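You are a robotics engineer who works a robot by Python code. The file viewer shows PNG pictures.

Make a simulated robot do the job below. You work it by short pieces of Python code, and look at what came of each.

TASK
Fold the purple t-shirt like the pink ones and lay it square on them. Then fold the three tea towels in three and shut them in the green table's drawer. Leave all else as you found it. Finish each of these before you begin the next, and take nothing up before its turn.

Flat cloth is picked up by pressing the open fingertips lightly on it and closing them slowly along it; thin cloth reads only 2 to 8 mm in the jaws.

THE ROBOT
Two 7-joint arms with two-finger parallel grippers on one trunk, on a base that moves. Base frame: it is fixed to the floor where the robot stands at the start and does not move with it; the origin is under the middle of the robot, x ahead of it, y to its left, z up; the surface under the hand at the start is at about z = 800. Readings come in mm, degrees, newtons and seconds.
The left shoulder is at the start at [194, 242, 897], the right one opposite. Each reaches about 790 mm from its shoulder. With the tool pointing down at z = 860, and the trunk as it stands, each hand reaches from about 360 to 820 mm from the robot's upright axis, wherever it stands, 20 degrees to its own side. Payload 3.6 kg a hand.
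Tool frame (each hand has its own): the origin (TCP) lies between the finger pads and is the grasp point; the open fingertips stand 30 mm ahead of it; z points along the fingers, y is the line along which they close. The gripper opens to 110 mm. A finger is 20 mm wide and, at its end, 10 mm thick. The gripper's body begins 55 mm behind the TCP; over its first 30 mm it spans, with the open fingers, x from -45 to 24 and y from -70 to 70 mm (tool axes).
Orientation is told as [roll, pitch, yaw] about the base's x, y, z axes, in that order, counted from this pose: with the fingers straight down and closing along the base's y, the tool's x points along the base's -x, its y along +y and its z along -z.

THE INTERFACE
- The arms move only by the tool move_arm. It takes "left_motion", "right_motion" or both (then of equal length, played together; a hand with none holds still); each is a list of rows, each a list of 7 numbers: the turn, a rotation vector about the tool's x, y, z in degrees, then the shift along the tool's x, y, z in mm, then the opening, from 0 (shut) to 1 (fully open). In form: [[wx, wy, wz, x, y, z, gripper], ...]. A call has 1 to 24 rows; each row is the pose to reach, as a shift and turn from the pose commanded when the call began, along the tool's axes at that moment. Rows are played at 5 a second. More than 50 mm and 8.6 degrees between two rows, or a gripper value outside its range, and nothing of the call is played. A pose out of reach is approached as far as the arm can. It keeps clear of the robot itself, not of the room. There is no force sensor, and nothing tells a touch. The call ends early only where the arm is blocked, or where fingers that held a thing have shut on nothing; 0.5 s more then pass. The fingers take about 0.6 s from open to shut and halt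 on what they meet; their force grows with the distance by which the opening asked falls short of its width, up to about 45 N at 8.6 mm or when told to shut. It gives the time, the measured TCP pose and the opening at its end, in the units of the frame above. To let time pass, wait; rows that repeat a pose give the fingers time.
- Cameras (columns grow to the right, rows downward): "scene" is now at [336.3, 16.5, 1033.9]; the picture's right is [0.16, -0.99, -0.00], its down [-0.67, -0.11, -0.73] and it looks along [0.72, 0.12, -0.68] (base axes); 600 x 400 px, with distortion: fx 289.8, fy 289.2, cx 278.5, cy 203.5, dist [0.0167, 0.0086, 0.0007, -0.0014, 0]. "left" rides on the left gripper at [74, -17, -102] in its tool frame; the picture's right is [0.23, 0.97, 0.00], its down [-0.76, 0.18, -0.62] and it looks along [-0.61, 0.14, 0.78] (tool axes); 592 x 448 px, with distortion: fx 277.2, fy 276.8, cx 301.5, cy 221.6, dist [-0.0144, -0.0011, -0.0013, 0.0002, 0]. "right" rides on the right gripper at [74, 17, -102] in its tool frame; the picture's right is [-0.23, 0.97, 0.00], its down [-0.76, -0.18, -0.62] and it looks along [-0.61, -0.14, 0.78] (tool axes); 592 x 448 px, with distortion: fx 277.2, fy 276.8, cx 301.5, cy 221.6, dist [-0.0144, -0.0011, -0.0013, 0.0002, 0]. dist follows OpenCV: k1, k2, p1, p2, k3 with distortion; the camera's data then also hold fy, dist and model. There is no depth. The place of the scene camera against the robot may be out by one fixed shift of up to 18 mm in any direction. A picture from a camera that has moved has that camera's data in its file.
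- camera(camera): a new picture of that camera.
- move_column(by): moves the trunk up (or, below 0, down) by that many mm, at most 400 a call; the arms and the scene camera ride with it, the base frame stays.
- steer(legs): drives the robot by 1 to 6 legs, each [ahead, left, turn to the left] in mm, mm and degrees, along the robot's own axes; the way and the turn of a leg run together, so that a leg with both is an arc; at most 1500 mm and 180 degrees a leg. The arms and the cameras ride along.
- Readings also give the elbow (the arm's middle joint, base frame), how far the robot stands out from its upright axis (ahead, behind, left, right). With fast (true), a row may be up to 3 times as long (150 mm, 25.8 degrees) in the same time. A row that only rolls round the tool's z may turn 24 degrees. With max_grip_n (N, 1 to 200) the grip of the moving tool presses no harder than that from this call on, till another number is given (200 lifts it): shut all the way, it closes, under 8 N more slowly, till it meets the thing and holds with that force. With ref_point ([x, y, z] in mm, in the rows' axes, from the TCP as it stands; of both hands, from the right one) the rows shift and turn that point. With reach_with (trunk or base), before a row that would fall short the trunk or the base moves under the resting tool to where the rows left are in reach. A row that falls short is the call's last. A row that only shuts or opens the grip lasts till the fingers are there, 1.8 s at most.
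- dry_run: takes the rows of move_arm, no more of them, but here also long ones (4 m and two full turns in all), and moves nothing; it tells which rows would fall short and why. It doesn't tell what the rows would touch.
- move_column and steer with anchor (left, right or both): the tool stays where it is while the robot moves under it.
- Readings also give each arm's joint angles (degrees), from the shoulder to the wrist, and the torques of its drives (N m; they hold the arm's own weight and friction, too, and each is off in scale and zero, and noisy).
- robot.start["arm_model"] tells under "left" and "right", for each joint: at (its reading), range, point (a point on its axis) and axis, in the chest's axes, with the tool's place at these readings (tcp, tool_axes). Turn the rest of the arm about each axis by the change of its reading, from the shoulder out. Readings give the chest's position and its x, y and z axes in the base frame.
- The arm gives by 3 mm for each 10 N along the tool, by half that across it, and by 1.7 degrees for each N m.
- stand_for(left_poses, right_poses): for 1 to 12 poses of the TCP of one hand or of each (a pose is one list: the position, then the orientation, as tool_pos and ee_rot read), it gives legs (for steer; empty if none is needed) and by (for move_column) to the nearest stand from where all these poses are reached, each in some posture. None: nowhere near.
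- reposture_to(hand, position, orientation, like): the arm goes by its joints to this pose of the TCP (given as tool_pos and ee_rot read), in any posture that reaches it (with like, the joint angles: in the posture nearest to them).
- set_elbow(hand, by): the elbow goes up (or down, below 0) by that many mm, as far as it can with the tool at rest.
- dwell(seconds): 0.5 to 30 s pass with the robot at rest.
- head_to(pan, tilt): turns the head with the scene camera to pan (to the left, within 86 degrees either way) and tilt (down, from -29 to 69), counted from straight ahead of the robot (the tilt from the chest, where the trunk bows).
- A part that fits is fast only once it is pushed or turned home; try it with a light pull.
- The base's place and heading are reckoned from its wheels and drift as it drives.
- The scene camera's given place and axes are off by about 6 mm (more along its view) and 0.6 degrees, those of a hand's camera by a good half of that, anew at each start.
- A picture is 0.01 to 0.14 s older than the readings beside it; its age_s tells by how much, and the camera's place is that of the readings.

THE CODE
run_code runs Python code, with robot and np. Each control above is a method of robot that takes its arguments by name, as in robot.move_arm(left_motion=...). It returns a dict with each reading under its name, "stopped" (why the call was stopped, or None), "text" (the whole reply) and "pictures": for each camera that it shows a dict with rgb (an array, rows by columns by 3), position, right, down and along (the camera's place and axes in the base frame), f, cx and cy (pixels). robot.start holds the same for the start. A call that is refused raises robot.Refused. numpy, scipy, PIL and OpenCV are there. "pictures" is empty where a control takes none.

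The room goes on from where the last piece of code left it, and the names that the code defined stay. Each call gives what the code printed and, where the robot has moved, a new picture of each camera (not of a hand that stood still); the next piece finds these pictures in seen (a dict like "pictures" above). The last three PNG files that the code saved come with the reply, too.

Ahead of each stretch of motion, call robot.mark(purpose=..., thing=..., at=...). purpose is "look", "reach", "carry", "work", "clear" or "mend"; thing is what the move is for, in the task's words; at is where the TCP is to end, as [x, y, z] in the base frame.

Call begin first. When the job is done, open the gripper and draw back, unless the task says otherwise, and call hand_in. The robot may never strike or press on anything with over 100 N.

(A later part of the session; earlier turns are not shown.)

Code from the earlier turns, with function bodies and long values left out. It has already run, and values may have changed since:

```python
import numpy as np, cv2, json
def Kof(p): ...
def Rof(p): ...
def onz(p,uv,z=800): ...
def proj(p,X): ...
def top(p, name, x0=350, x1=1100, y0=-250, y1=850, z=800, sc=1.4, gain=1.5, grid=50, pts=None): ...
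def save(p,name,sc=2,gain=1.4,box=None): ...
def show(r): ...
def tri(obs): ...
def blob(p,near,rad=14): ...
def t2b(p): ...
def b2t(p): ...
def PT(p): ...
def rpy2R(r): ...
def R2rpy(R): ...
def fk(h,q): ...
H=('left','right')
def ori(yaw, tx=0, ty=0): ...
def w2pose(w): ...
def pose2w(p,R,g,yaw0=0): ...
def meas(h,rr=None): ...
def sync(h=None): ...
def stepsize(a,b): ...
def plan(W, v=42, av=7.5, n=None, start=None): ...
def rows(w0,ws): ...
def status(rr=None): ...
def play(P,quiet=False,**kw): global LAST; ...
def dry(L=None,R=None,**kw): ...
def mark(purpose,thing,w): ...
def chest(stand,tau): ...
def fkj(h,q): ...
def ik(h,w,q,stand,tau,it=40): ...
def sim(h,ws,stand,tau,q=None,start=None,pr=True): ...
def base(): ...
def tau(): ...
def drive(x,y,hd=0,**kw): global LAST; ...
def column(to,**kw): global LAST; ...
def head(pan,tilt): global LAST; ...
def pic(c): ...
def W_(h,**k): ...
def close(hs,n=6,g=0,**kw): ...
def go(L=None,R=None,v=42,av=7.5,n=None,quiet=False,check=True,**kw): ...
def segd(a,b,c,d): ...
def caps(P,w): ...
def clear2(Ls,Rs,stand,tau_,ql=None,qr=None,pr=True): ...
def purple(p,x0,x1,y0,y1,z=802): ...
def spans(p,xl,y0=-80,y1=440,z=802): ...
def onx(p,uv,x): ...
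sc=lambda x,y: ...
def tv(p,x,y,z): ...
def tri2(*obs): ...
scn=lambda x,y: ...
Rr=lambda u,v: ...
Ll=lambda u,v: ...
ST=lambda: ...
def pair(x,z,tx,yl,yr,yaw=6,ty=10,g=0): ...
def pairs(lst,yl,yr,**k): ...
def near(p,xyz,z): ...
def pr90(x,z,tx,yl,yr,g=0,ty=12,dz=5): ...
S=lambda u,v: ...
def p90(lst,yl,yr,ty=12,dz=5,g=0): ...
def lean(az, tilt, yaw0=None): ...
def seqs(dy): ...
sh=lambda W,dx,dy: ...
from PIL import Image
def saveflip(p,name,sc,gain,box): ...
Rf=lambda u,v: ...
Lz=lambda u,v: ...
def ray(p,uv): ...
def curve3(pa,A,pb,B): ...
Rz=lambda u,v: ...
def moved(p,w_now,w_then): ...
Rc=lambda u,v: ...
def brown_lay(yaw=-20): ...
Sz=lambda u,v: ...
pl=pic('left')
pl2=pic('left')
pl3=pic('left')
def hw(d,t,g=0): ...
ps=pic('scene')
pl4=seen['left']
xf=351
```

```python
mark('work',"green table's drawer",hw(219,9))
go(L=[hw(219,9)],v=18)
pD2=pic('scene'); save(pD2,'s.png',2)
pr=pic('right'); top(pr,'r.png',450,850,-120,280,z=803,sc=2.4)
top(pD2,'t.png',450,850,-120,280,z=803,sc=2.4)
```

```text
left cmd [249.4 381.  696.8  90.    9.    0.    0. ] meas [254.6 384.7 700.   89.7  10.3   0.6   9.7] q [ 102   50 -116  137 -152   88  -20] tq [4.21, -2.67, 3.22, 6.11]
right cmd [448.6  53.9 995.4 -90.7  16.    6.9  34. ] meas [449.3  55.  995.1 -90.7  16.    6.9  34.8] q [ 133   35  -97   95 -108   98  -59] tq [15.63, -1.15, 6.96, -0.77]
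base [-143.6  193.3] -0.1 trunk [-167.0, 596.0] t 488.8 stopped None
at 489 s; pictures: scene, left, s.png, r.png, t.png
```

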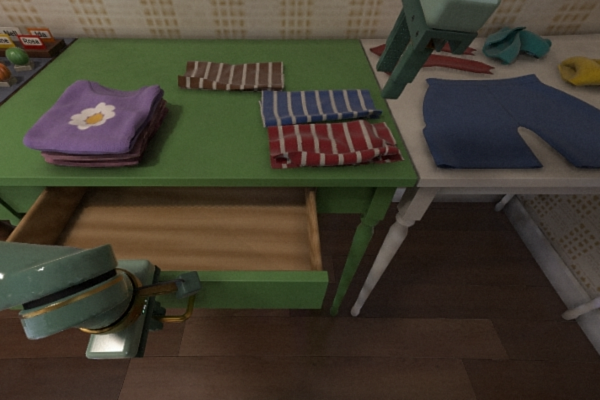

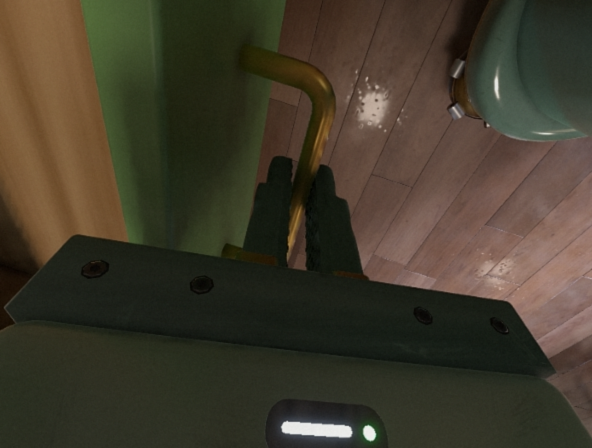

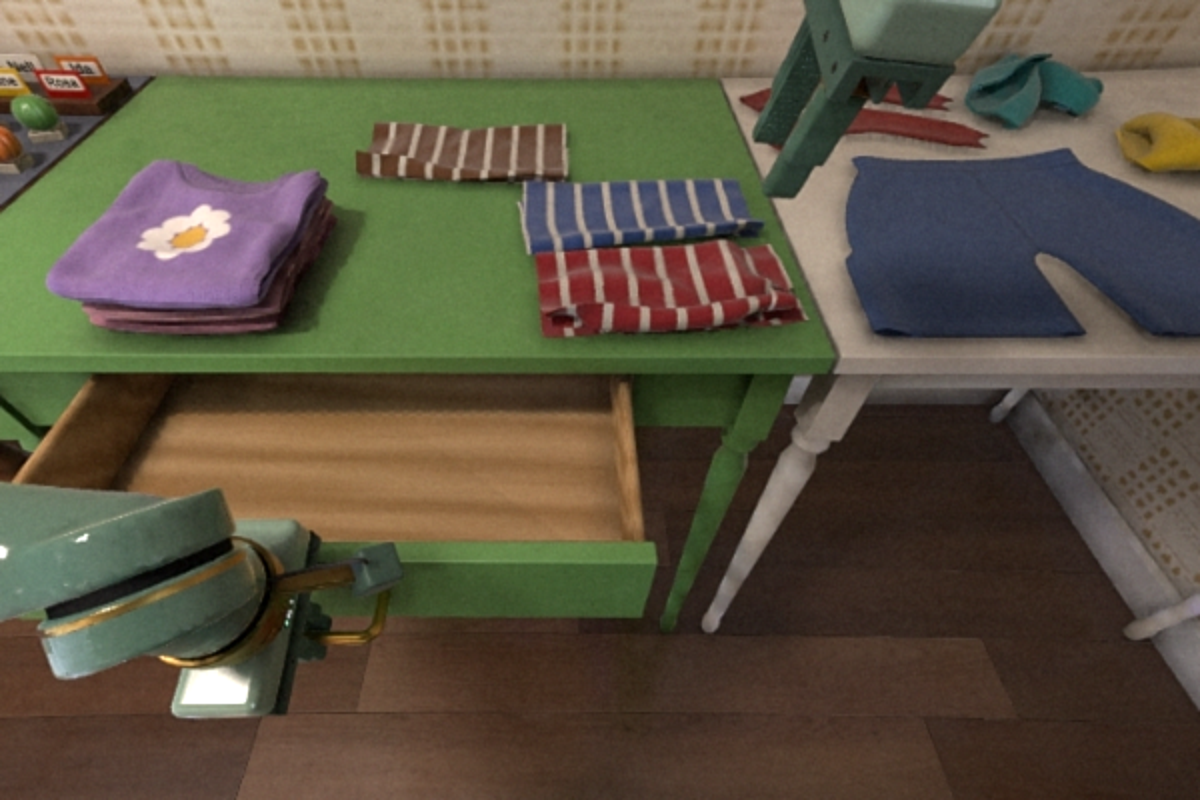

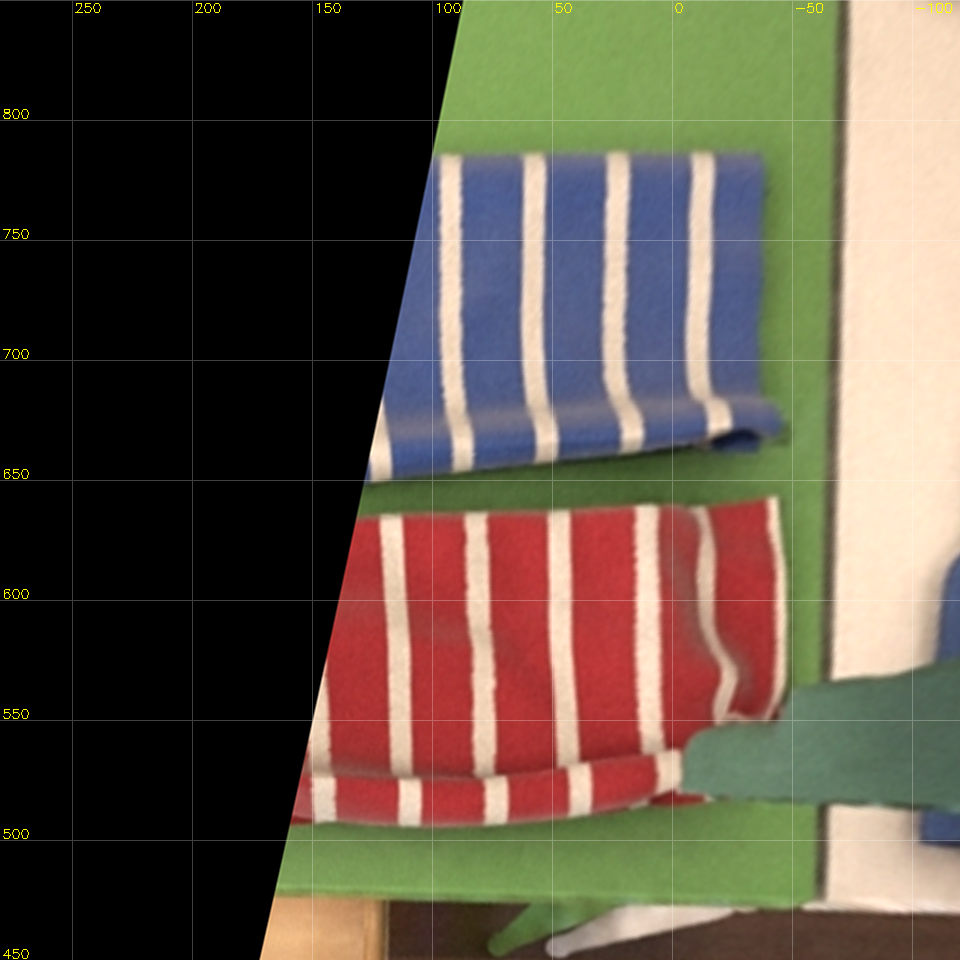

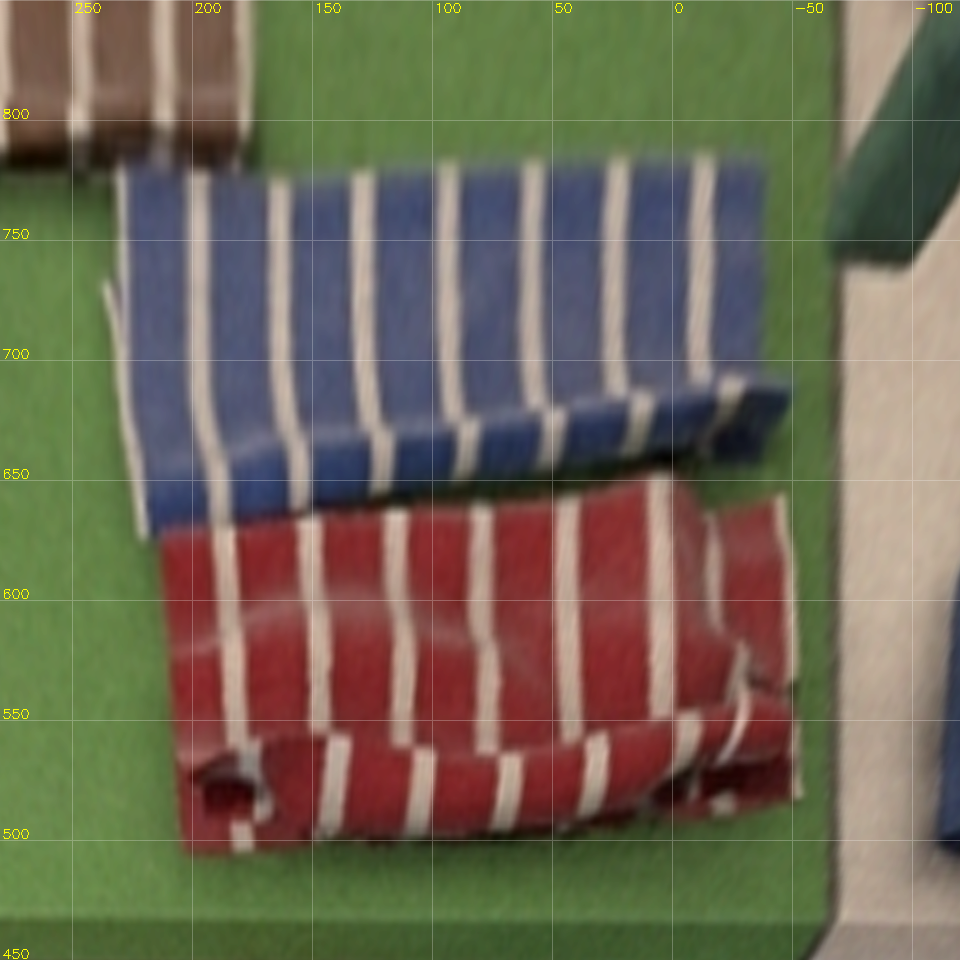

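```python
Ls=[[515,182,850,90,6,-8,44],[519,182,797,90,6,-8,44],[545,182,930,90,8,-8,0],[465,424,930,90,15,-6,0],[462,424,800,90,18,-5,0],[345,424,700,90,12,-4,0]]
Rs=[[529,-22,855,-90,6,8,44],[533,-22,802,-90,6,8,44],[555,-22,935,-90,8,8,0],[465,220,935,-90,15,6,0],[462,220,805,-90,18,5,0],[345,220,705,-90,12,4,0]]
print(ST())
clear2(Ls,Rs,ST(),tau())
mark('clear',"green table's drawer handle",[242,383,790,90,9,0,24])
go(L=[[253.5,383,699,90,9,0,10],[253.5,383,699,90,9,0,23]],n=[1,2],quiet=True)
mark('reach','red tea towel',Ls[1])
go(L=[[246,383,745,90,9,0,23],[270,370,810,90,8,-2,30],Ls[0]],R=[W_('right',dx=8,dy=-8,dz=-10),W_('right',dx=25,dy=-28,dz=-40),Rs[0]],v=[25,40,45])
pl=pic('left');pr=pic('right')
save(pl,'l.png',2.5,box=(100,0,500,300)); save(pr,'r.png',2.5,box=(100,0,500,300))
a=top(pl,'a.png',460,680,100,260,z=799,sc=3.5,grid=20); b=top(pr,'b.png',460,680,-90,70,z=804,sc=3.5,grid=20); Image.fromarray(np.hstack([a,b])).save('t.png')
```

```text
(np.float64(-143.64839660558476), np.float64(193.32456686268463), np.float64(-0.09999999999999964))
(np.float64(-143.64839660558476), np.float64(193.32456686268463), np.float64(-0.09999999999999964)) 167.0 [(0, 0, 45, 221, 554, 523), (0, 0, 45, 228, 559, 527), (0, 0, 45, 178, 583, 551), (0, 0, 34, 184, 434, 500), (0, 0, 29, 209, 412, 482), (0, 0, 25, 206, 342, 424)]
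left cmd [515. 182. 850.  90.   6.  -8.  44.] meas [515.6 181.9 849.9  89.9   5.9  -7.8  43.7] q [ 113    3  -98   55 -108   93  -66] tq [17.44, 1.57, 5.97, -0.76]
right cmd [529. -22. 855. -90.   6.   8.  44.] meas [530.  -22.1 853.5 -90.    5.9   8.   44.6] q [ 116   32 -102   67 -104   91  -84] tq [18.69, -1.41, 6.47, 0.14]
base [-143.7  193.2] -0.1 trunk [-167.0, 596.0] t 493.6 stopped None
at 494 s; pictures: scene, right, left, a.png, b.png, t.png
```

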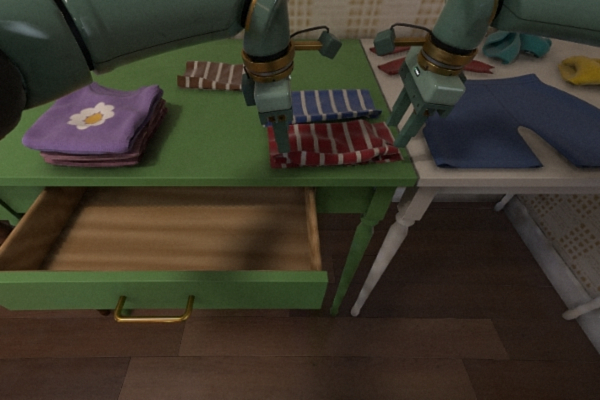

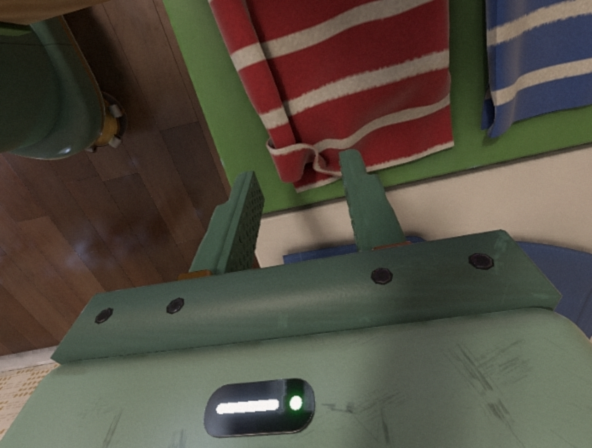

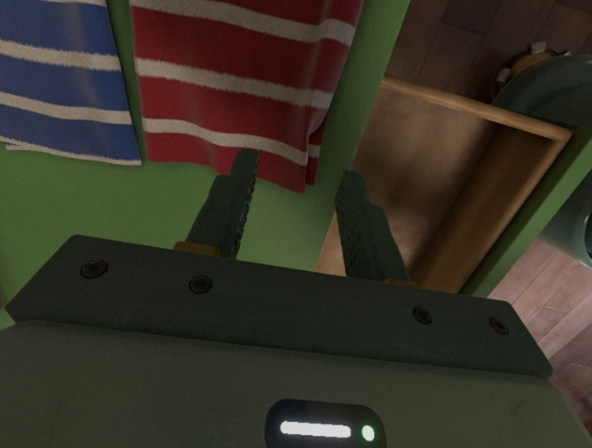

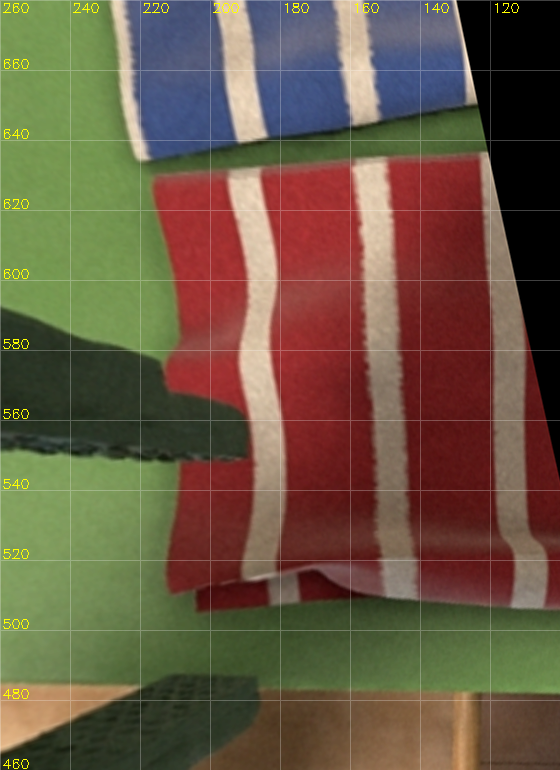

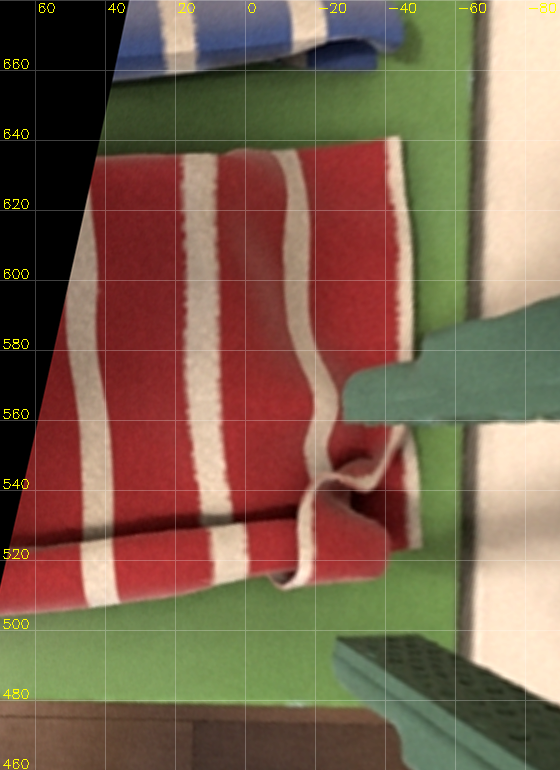

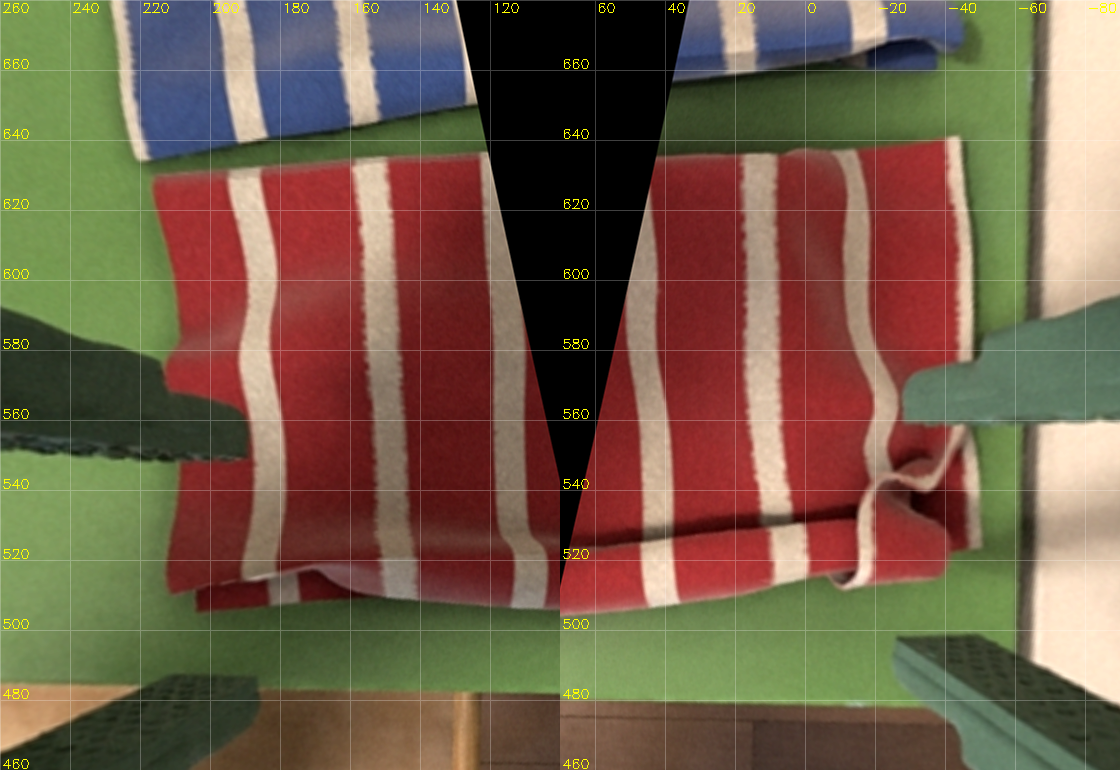

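```python
go(L=[[521,182,815,90,6,-9,39],[522,182,797.5,90,6,-9,39]],R=[[529.5,-12,821,-90,6,9,39],[530.5,-12,803,-90,6,9,39]],v=[25,9],quiet=True)
close(H,n=7)
pl=pic('left');pr=pic('right')
save(pl,'l.png',2.5,box=(100,0,500,300)); save(pr,'r.png',2.5,box=(100,0,500,300))
```

```text
left cmd [522.  182.  797.5  90.    6.   -9.    0. ] meas [522.  182.1 799.4  89.9   5.9  -9.    7.2] q [ 107    2  -98   52 -109   87  -66] tq [15.79, 0.91, 4.84, -0.81]
right cmd [530.5 -12.  803.  -90.    6.    9.    0. ] meas [531.8 -12.2 803.8 -90.    6.4   8.8   5.5] q [ 110   31 -102   67 -104   85  -80] tq [16.25, -1.03, 5.13, 0.96]
base [-143.7  193.2] -0.1 trunk [-167.0, 596.0] t 507.7 stopped None
at 508 s; pictures: scene, right, left, l.png, r.png
```

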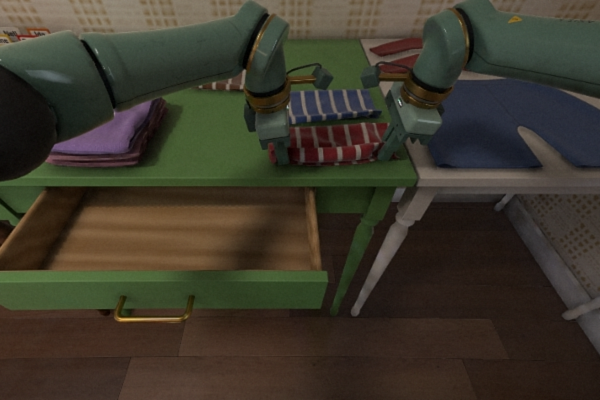

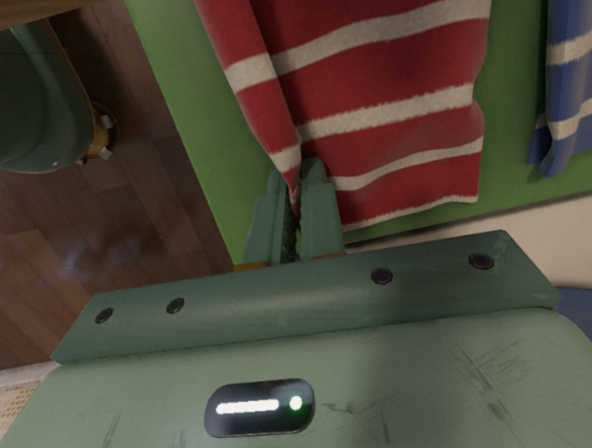

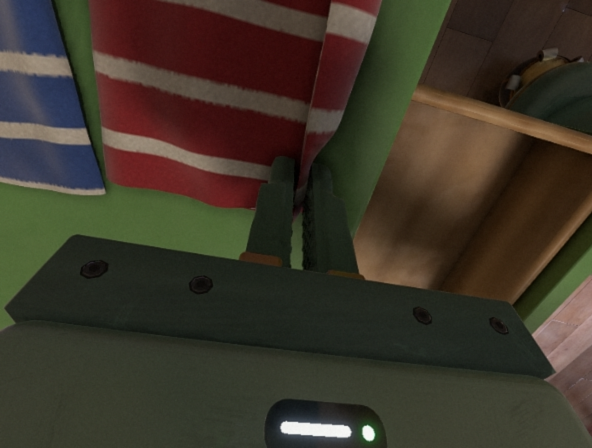

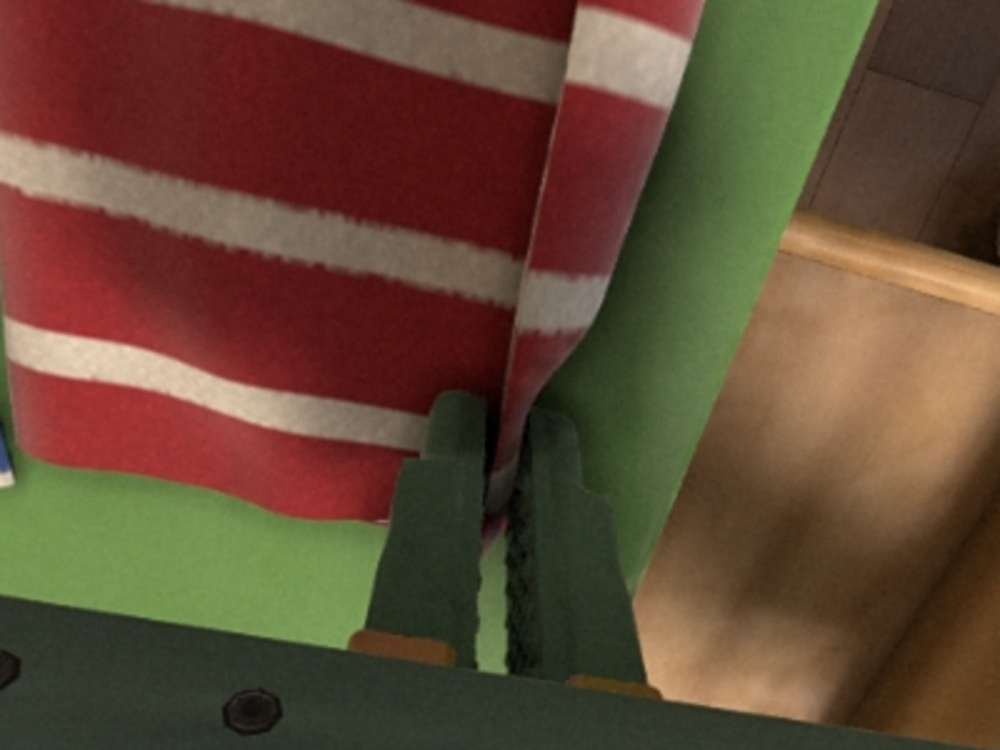

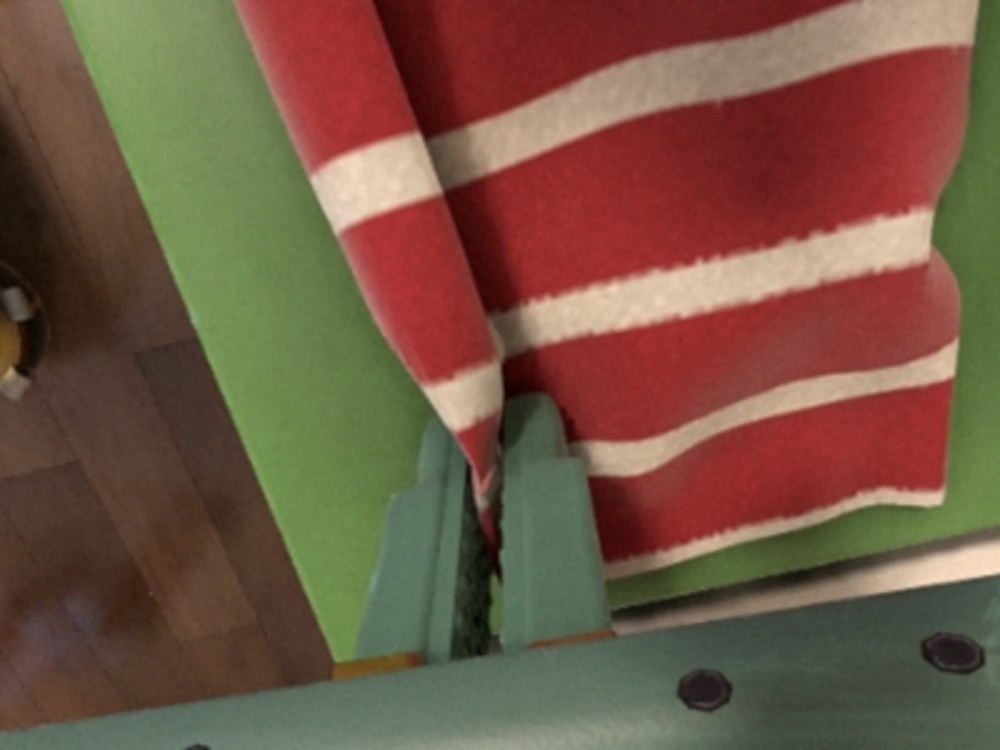

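```python
mark('carry','red tea towel',[345,417,700,90,12,-4,0])
go(L=[[535,183,850,90,8,-9,0],[550,186,935,90,10,-9,0]],R=[[541,-12,855,-90,8,9,0],[552,-10,940,-90,10,9,0]],v=22)
ps=pic('scene'); save(ps,'s.png',4,box=(200,30,480,210))
```

```text
left cmd [550. 186. 935.  90.  10.  -9.   0.] meas [550.  186.2 934.6  90.    9.9  -9.    2.7] q [ 120   -2  -98   41 -105   98  -77] tq [17.64, 1.62, 4.69, -1.85]
right cmd [552. -10. 940. -90.  10.   9.   0.] meas [553.2 -10.  938.6 -90.    9.9   8.8   5.3] q [ 124   27 -101   60 -103   97  -88] tq [19.24, -0.84, 6.05, 0.05]
base [-143.7  193.2] -0.1 trunk [-167.0, 596.0] t 509.6 stopped None
at 510 s; pictures: scene, right, left, s.png
```

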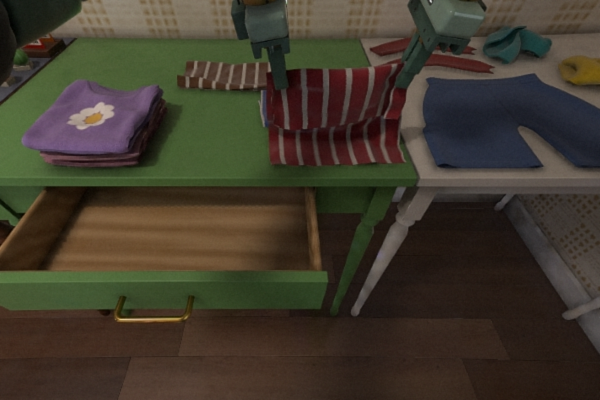

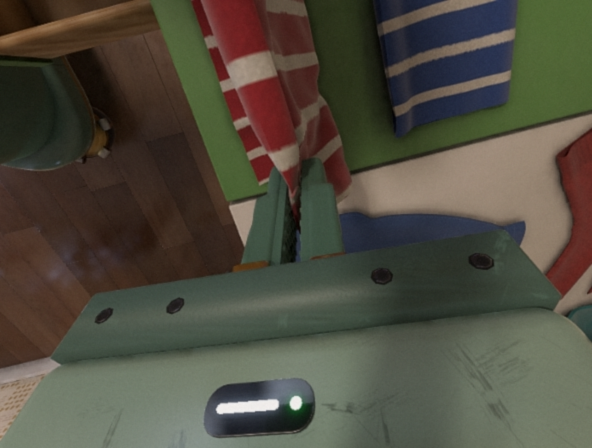

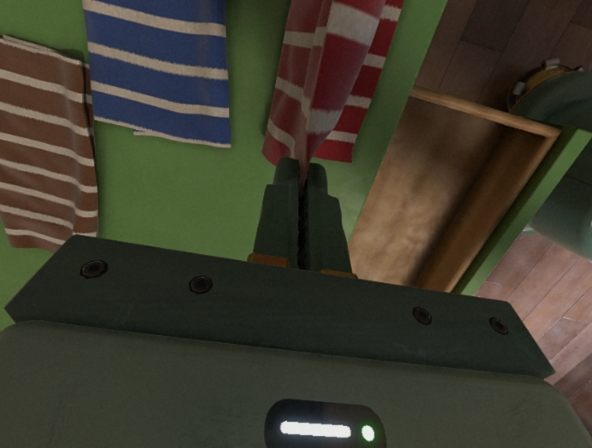

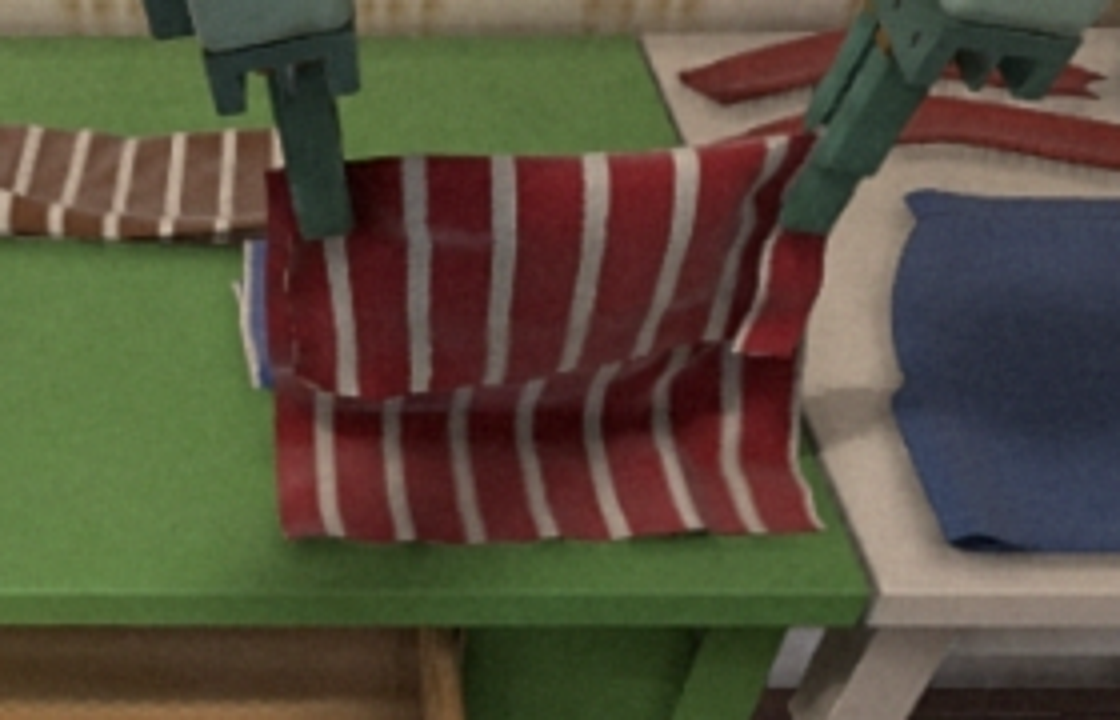

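```python
Ls=[[535,187,995,90,10,-9,0],[500,205,1045,90,8,-9,0],[400,320,1035,90,4,-8,0],[345,384,960,90,0,-7,0]]
Rs=[[536,-9,1000,-90,10,9,0],[500,9,1050,-90,8,9,0],[400,124,1040,-90,4,8,0],[345,188,965,-90,0,7,0]]
clear2(Ls,Rs,ST(),tau())
go(L=Ls,R=Rs,v=[25,25,30,24])
robot.dwell(seconds=0.6)
ps=pic('scene'); save(ps,'s.png',3,box=(0,40,400,330))
```

```text
(np.float64(-143.72768293255544), np.float64(193.207461447116), np.float64(-0.09999999999999964)) 167.0 [(0, 0, 41, 172, 578, 541), (0, 0, 41, 183, 565, 533), (0, 0, 36, 184, 458, 475), (0, 0, 31, 148, 384, 440)]
left cmd [345. 384. 960.  90.  -0.  -7.   0.] meas [345.2 384.9 959.5  90.    0.1  -7.2   2.7] q [ 132   50  -97  111 -102  109  -63] tq [12.43, -1.8, 6.92, -2.49]
right cmd [345. 188. 965. -90.  -0.   7.   0.] meas [345.2 188.7 963.8 -89.9  -0.    7.    5.3] q [129  17 -92  96 -99 103 -44] tq [15.21, 1.09, 7.06, -0.81]
base [-143.7  193.2] -0.1 trunk [-167.0, 596.0] t 514.2 stopped None
at 515 s; pictures: scene, right, left, s.png
```

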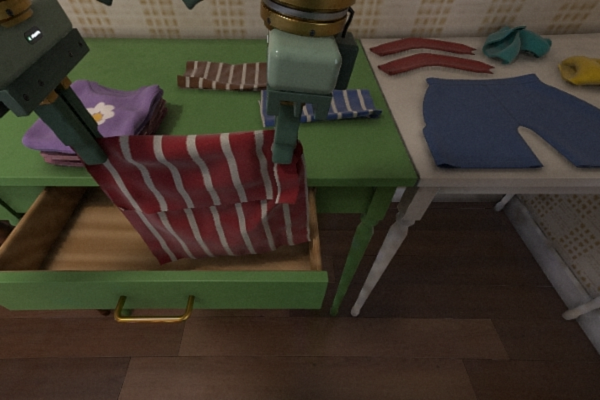

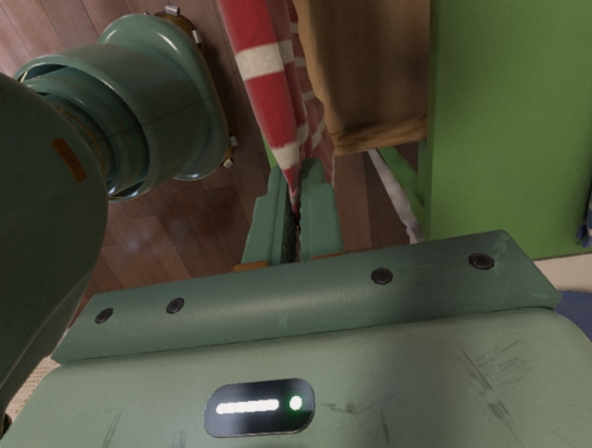

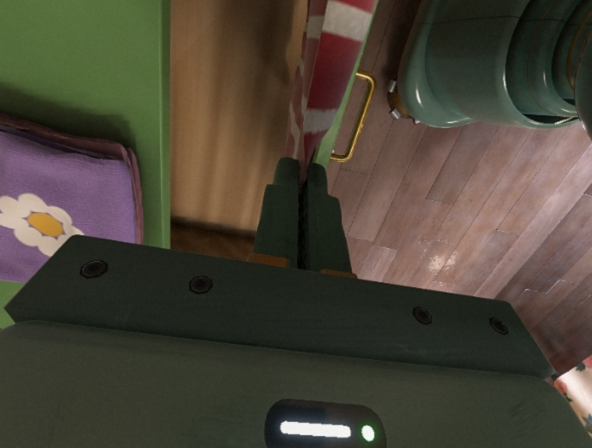

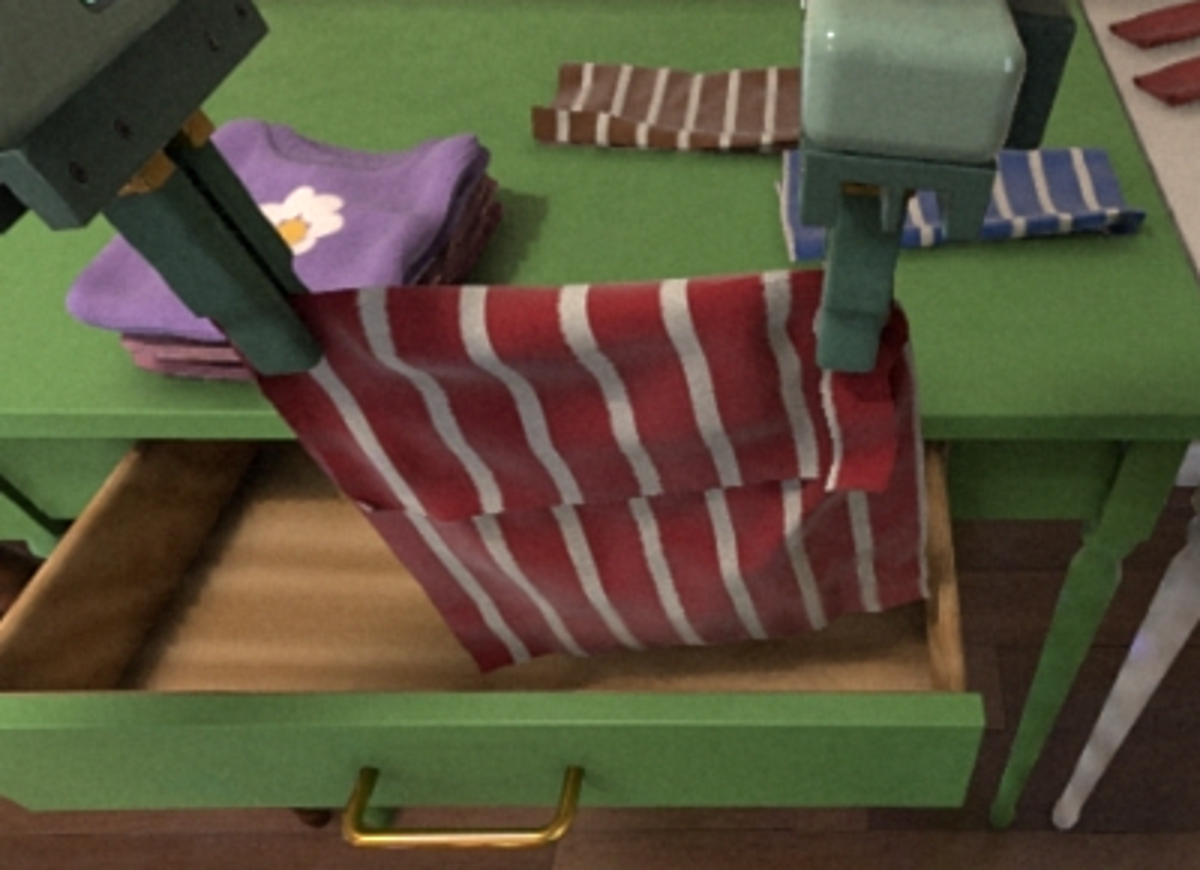

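```python
status()
ps=pic('scene'); pl=pic('left'); pr=pic('right')
for n_,uv in [('hem L',(161,264)),('hem mid',(235,254.5)),('hem R2',(275,249.5)),('hem R',(309,239)),('A L',(121,209)),('A mid',(215,205)),('A R',(295,203)),('tipL',(95,164)),('tipR',(283,163))]:
    print(n_,[onx(ps,uv,x) for x in (325,340,360,380)])
save(pr,'r.png',3,box=(180,0,460,240)); save(pl,'l.png',3,box=(160,0,440,260))
```

```text
left cmd [345. 384. 960.  90.  -0.  -7.   0.] meas [345.2 384.9 959.5  90.    0.1  -7.2   2.7] q [ 132   50  -97  111 -102  109  -63] tq [12.43, -1.8, 6.92, -2.49]
right cmd [345. 188. 965. -90.  -0.   7.   0.] meas [345.2 188.7 963.8 -89.9  -0.    7.    5.3] q [129  17 -92  96 -99 103 -44] tq [15.21, 1.09, 7.06, -0.81]
base [-143.7  193.2] -0.1 trunk [-167.0, 596.0] t 514.2 stopped None
hem L [array([325. , 384.2, 745.5]), array([340. , 396.6, 717.7]), array([360. , 413.1, 680.6]), array([380. , 429.6, 643.4])]
hem mid [array([325. , 258.9, 774.7]), array([340. , 263.3, 748.7]), array([360. , 269. , 714.1]), array([380. , 274.8, 679.5])]
hem R2 [array([325. , 195.4, 789.2]), array([340. , 195.7, 764.2]), array([360. , 196. , 730.8]), array([380. , 196.4, 697.4])]
hem R [array([325. , 145.1, 818.5]), array([340. , 142.2, 795.3]), array([360. , 138.2, 764.5]), array([380. , 134.2, 733.6])]
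A L [array([325. , 389.8, 890.8]), array([340. , 402.5, 872.3]), array([360. , 419.5, 847.6]), array([380. , 436.5, 822.9])]
A mid [array([325. , 270. , 897.9]), array([340. , 275. , 879.8]), array([360. , 281.7, 855.8]), array([380. , 288.5, 831.7])]
A R [array([325. , 169.4, 901.2]), array([340. , 167.9, 883.3]), array([360. , 166.1, 859.5]), array([380. , 164.2, 835.7])]
tipL [array([325. , 385.3, 967.4]), array([340. , 397.8, 953.8]), array([360. , 414.4, 935.6]), array([380. , 431. , 917.5])]
tipR [array([325. , 185.2, 968.3]), array([340. , 184.8, 954.7]), array([360. , 184.3, 936.7]), array([380. , 183.8, 918.6])]
at 516 s; pictures: r.png, l.png
```

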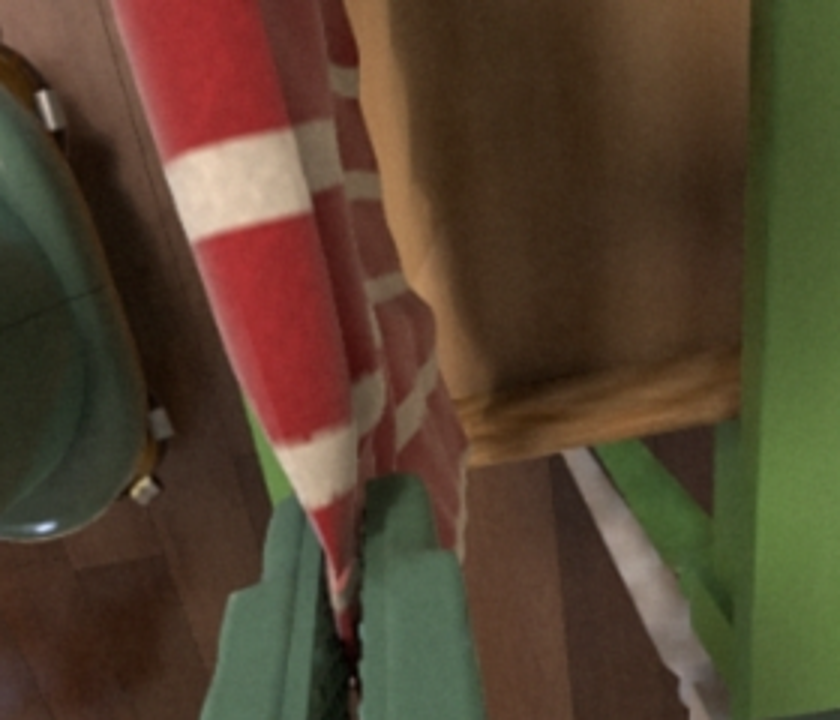

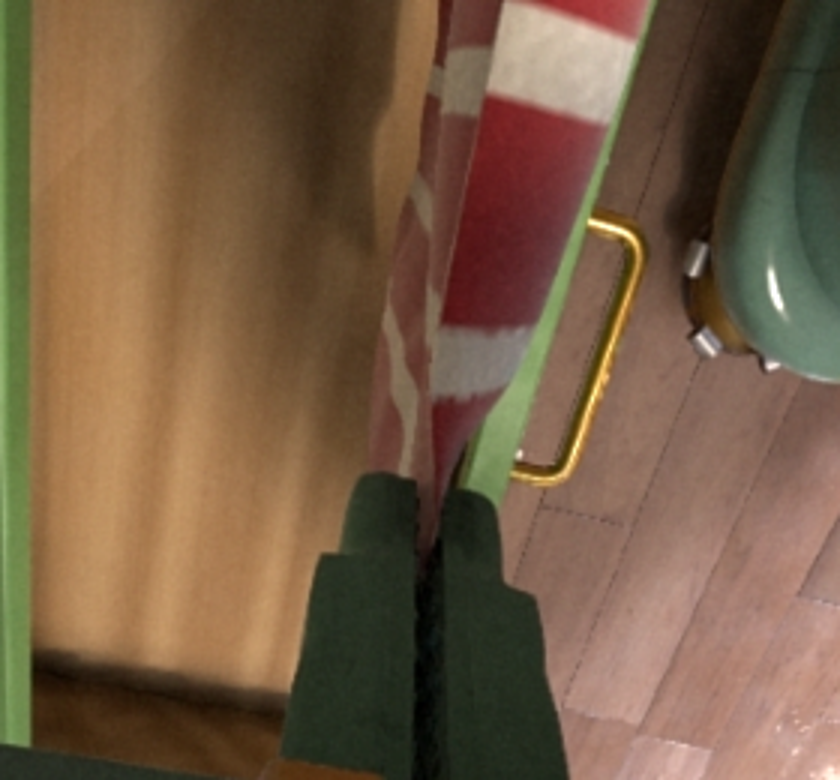

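```python
yl,yr=412,216
Ls=[[328,yl-4,945,90,2,-7,0],[324,yl,915,90,3,-7,0],[338,yl,897,90,5,-7,0],[385,yl,872,90,11,-7,0]]
Rs=[[324,yr-4,946,-90,2,7,0],[318,yr,912,-90,3,7,0],[332,yr,893,-90,5,7,0],[383,yr,868,-90,11,7,0]]
mark('work','red tea towel (fold its bottom third under in the drawer)',[460,yl,785,90,20,-6,0])
go(L=Ls,R=Rs,v=[14,15,12,14])
ps=pic('scene'); save(ps,'s.png',3,box=(0,80,400,330))
pl=pic('left'); pr=pic('right')
```

```text
left cmd [385. 412. 872.  90.  11.  -7.   0.] meas [385.1 411.7 872.   90.1  10.9  -6.8   2.7] q [ 121   56 -100  116 -116   92  -56] tq [12.15, -0.56, 7.75, -0.39]
right cmd [383. 216. 868. -90.  11.   7.   0.] meas [384.7 215.8 866.5 -90.2  10.8   6.8   5.3] q [ 120   12  -99   97 -114   88  -31] tq [16.75, 0.23, 7.39, -0.06]
base [-143.7  193.2] -0.1 trunk [-167.0, 596.0] t 519.0 stopped None
at 520 s; pictures: scene, right, left, s.png
```

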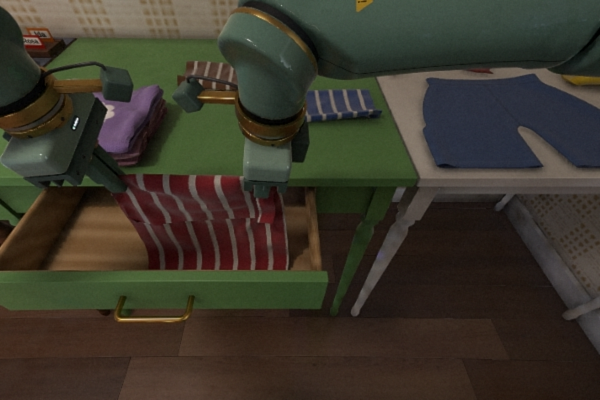

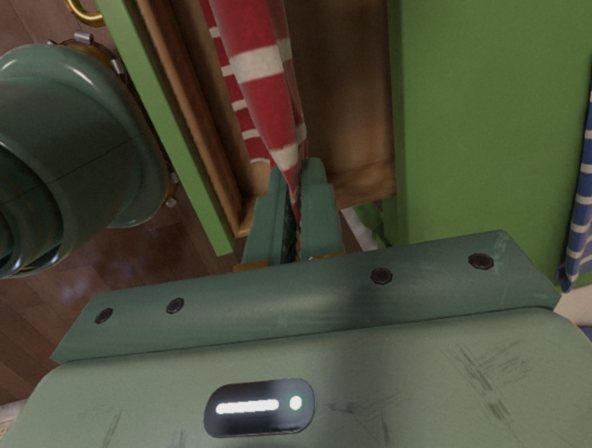

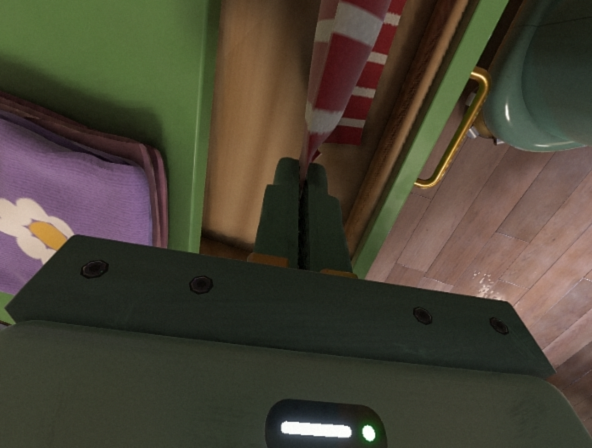

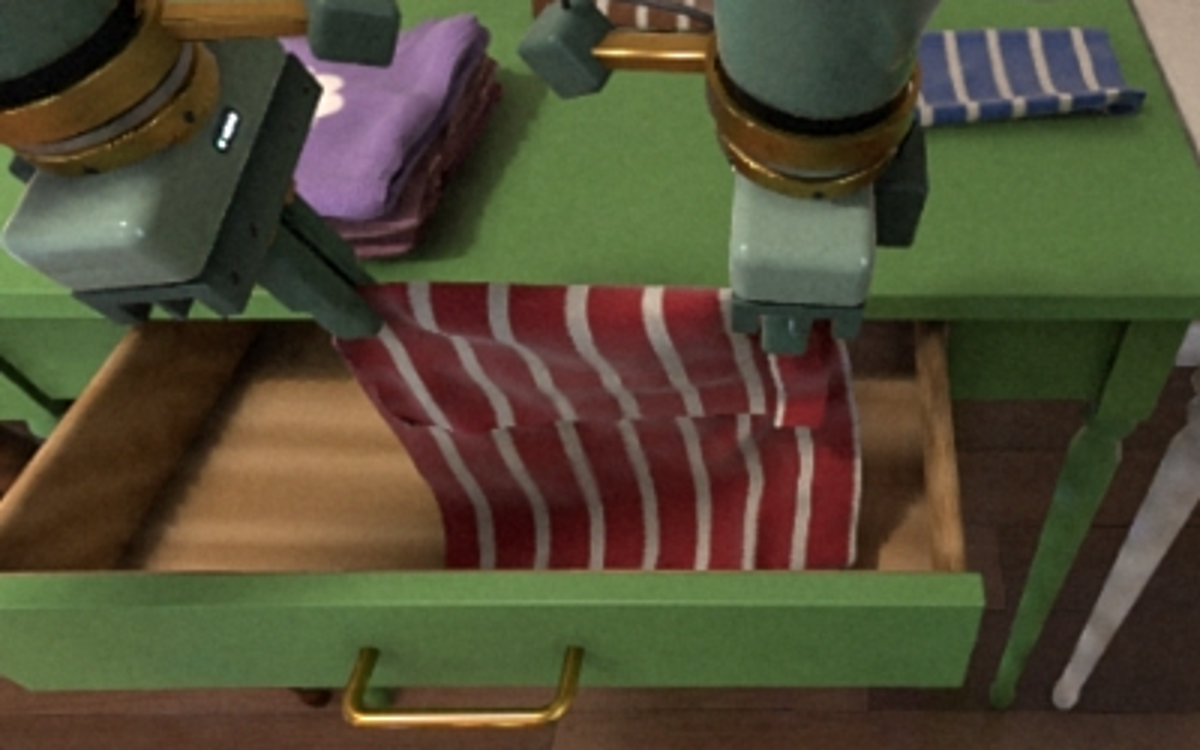

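```python
a=top(pl,'a.png',270,500,280,500,z=670,sc=3,grid=20,gain=1.9); b=top(pr,'b.png',270,500,100,320,z=675,sc=3,grid=20,gain=1.7); Image.fromarray(np.hstack([a,b])).save('t.png')
for z in (660,670,680):
    print(z,[onz(pl,uv,z) for uv in [(359,145),(377,93),(390,45),(403,8)]],[onz(pr,uv,z) for uv in [(251,162),(237,118),(220,65),(207,20)]])
print('front top L',[onz(pl,uv,763) for uv in [(507,5),(483,5),(368,265),(353,265)]])
print('front top R',[onz(pr,uv,768) for uv in [(83,5),(100,5),(218,256),(234,250)]])
print('floor/left wall line',[onz(pl,uv,668) for uv in [(203,232),(250,247)]], 'floor/front wall', [onz(pl,uv,668) for uv in [(425,20),(395,95),(355,195)]])
```

```text
660 [array([340.2, 433.2, 660. ]), array([340.7, 372.5, 660. ]), array([344.7, 325.9, 660. ]), array([344.6, 293.7, 660. ])] [array([341.4, 173.2, 660. ]), array([343.1, 227.5, 660. ]), array([344.7, 282.8, 660. ]), array([347.1, 322.8, 660. ])]
670 [array([341.2, 431. , 670. ]), array([341.8, 372. , 670. ]), array([345.6, 326.8, 670. ]), array([345.5, 295.4, 670. ])] [array([342.4, 176.1, 670. ]), array([344.1, 228.8, 670. ]), array([345.6, 282.5, 670. ]), array([348. , 321.4, 670. ])]
680 [array([342.3, 428.7, 680. ]), array([342.8, 371.5, 680. ]), array([346.5, 327.6, 680. ]), array([346.4, 297.1, 680. ])] [array([343.5, 179. , 680. ]), array([345.1, 230.1, 680. ]), array([346.5, 282.3, 680. ]), array([348.8, 319.9, 680. ])]
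front top L [array([288.7, 294.4, 763. ]), array([303.5, 297.9, 763. ]), array([297.3, 530.4, 763. ]), array([312.4, 536.2, 763. ])]
front top R [array([284.1, 333.1, 768. ]), array([294. , 330.7, 768. ]), array([288.5, 121.2, 768. ]), array([306.1, 122.6, 768. ])]
floor/left wall line [array([526.7, 627.7, 668. ]), array([448.7, 629.2, 668. ])] floor/front wall [array([321.2, 299.2, 668. ]), array([322.2, 369. , 668. ]), array([323.7, 494.9, 668. ])]
at 520 s; pictures: a.png, b.png, t.png
```

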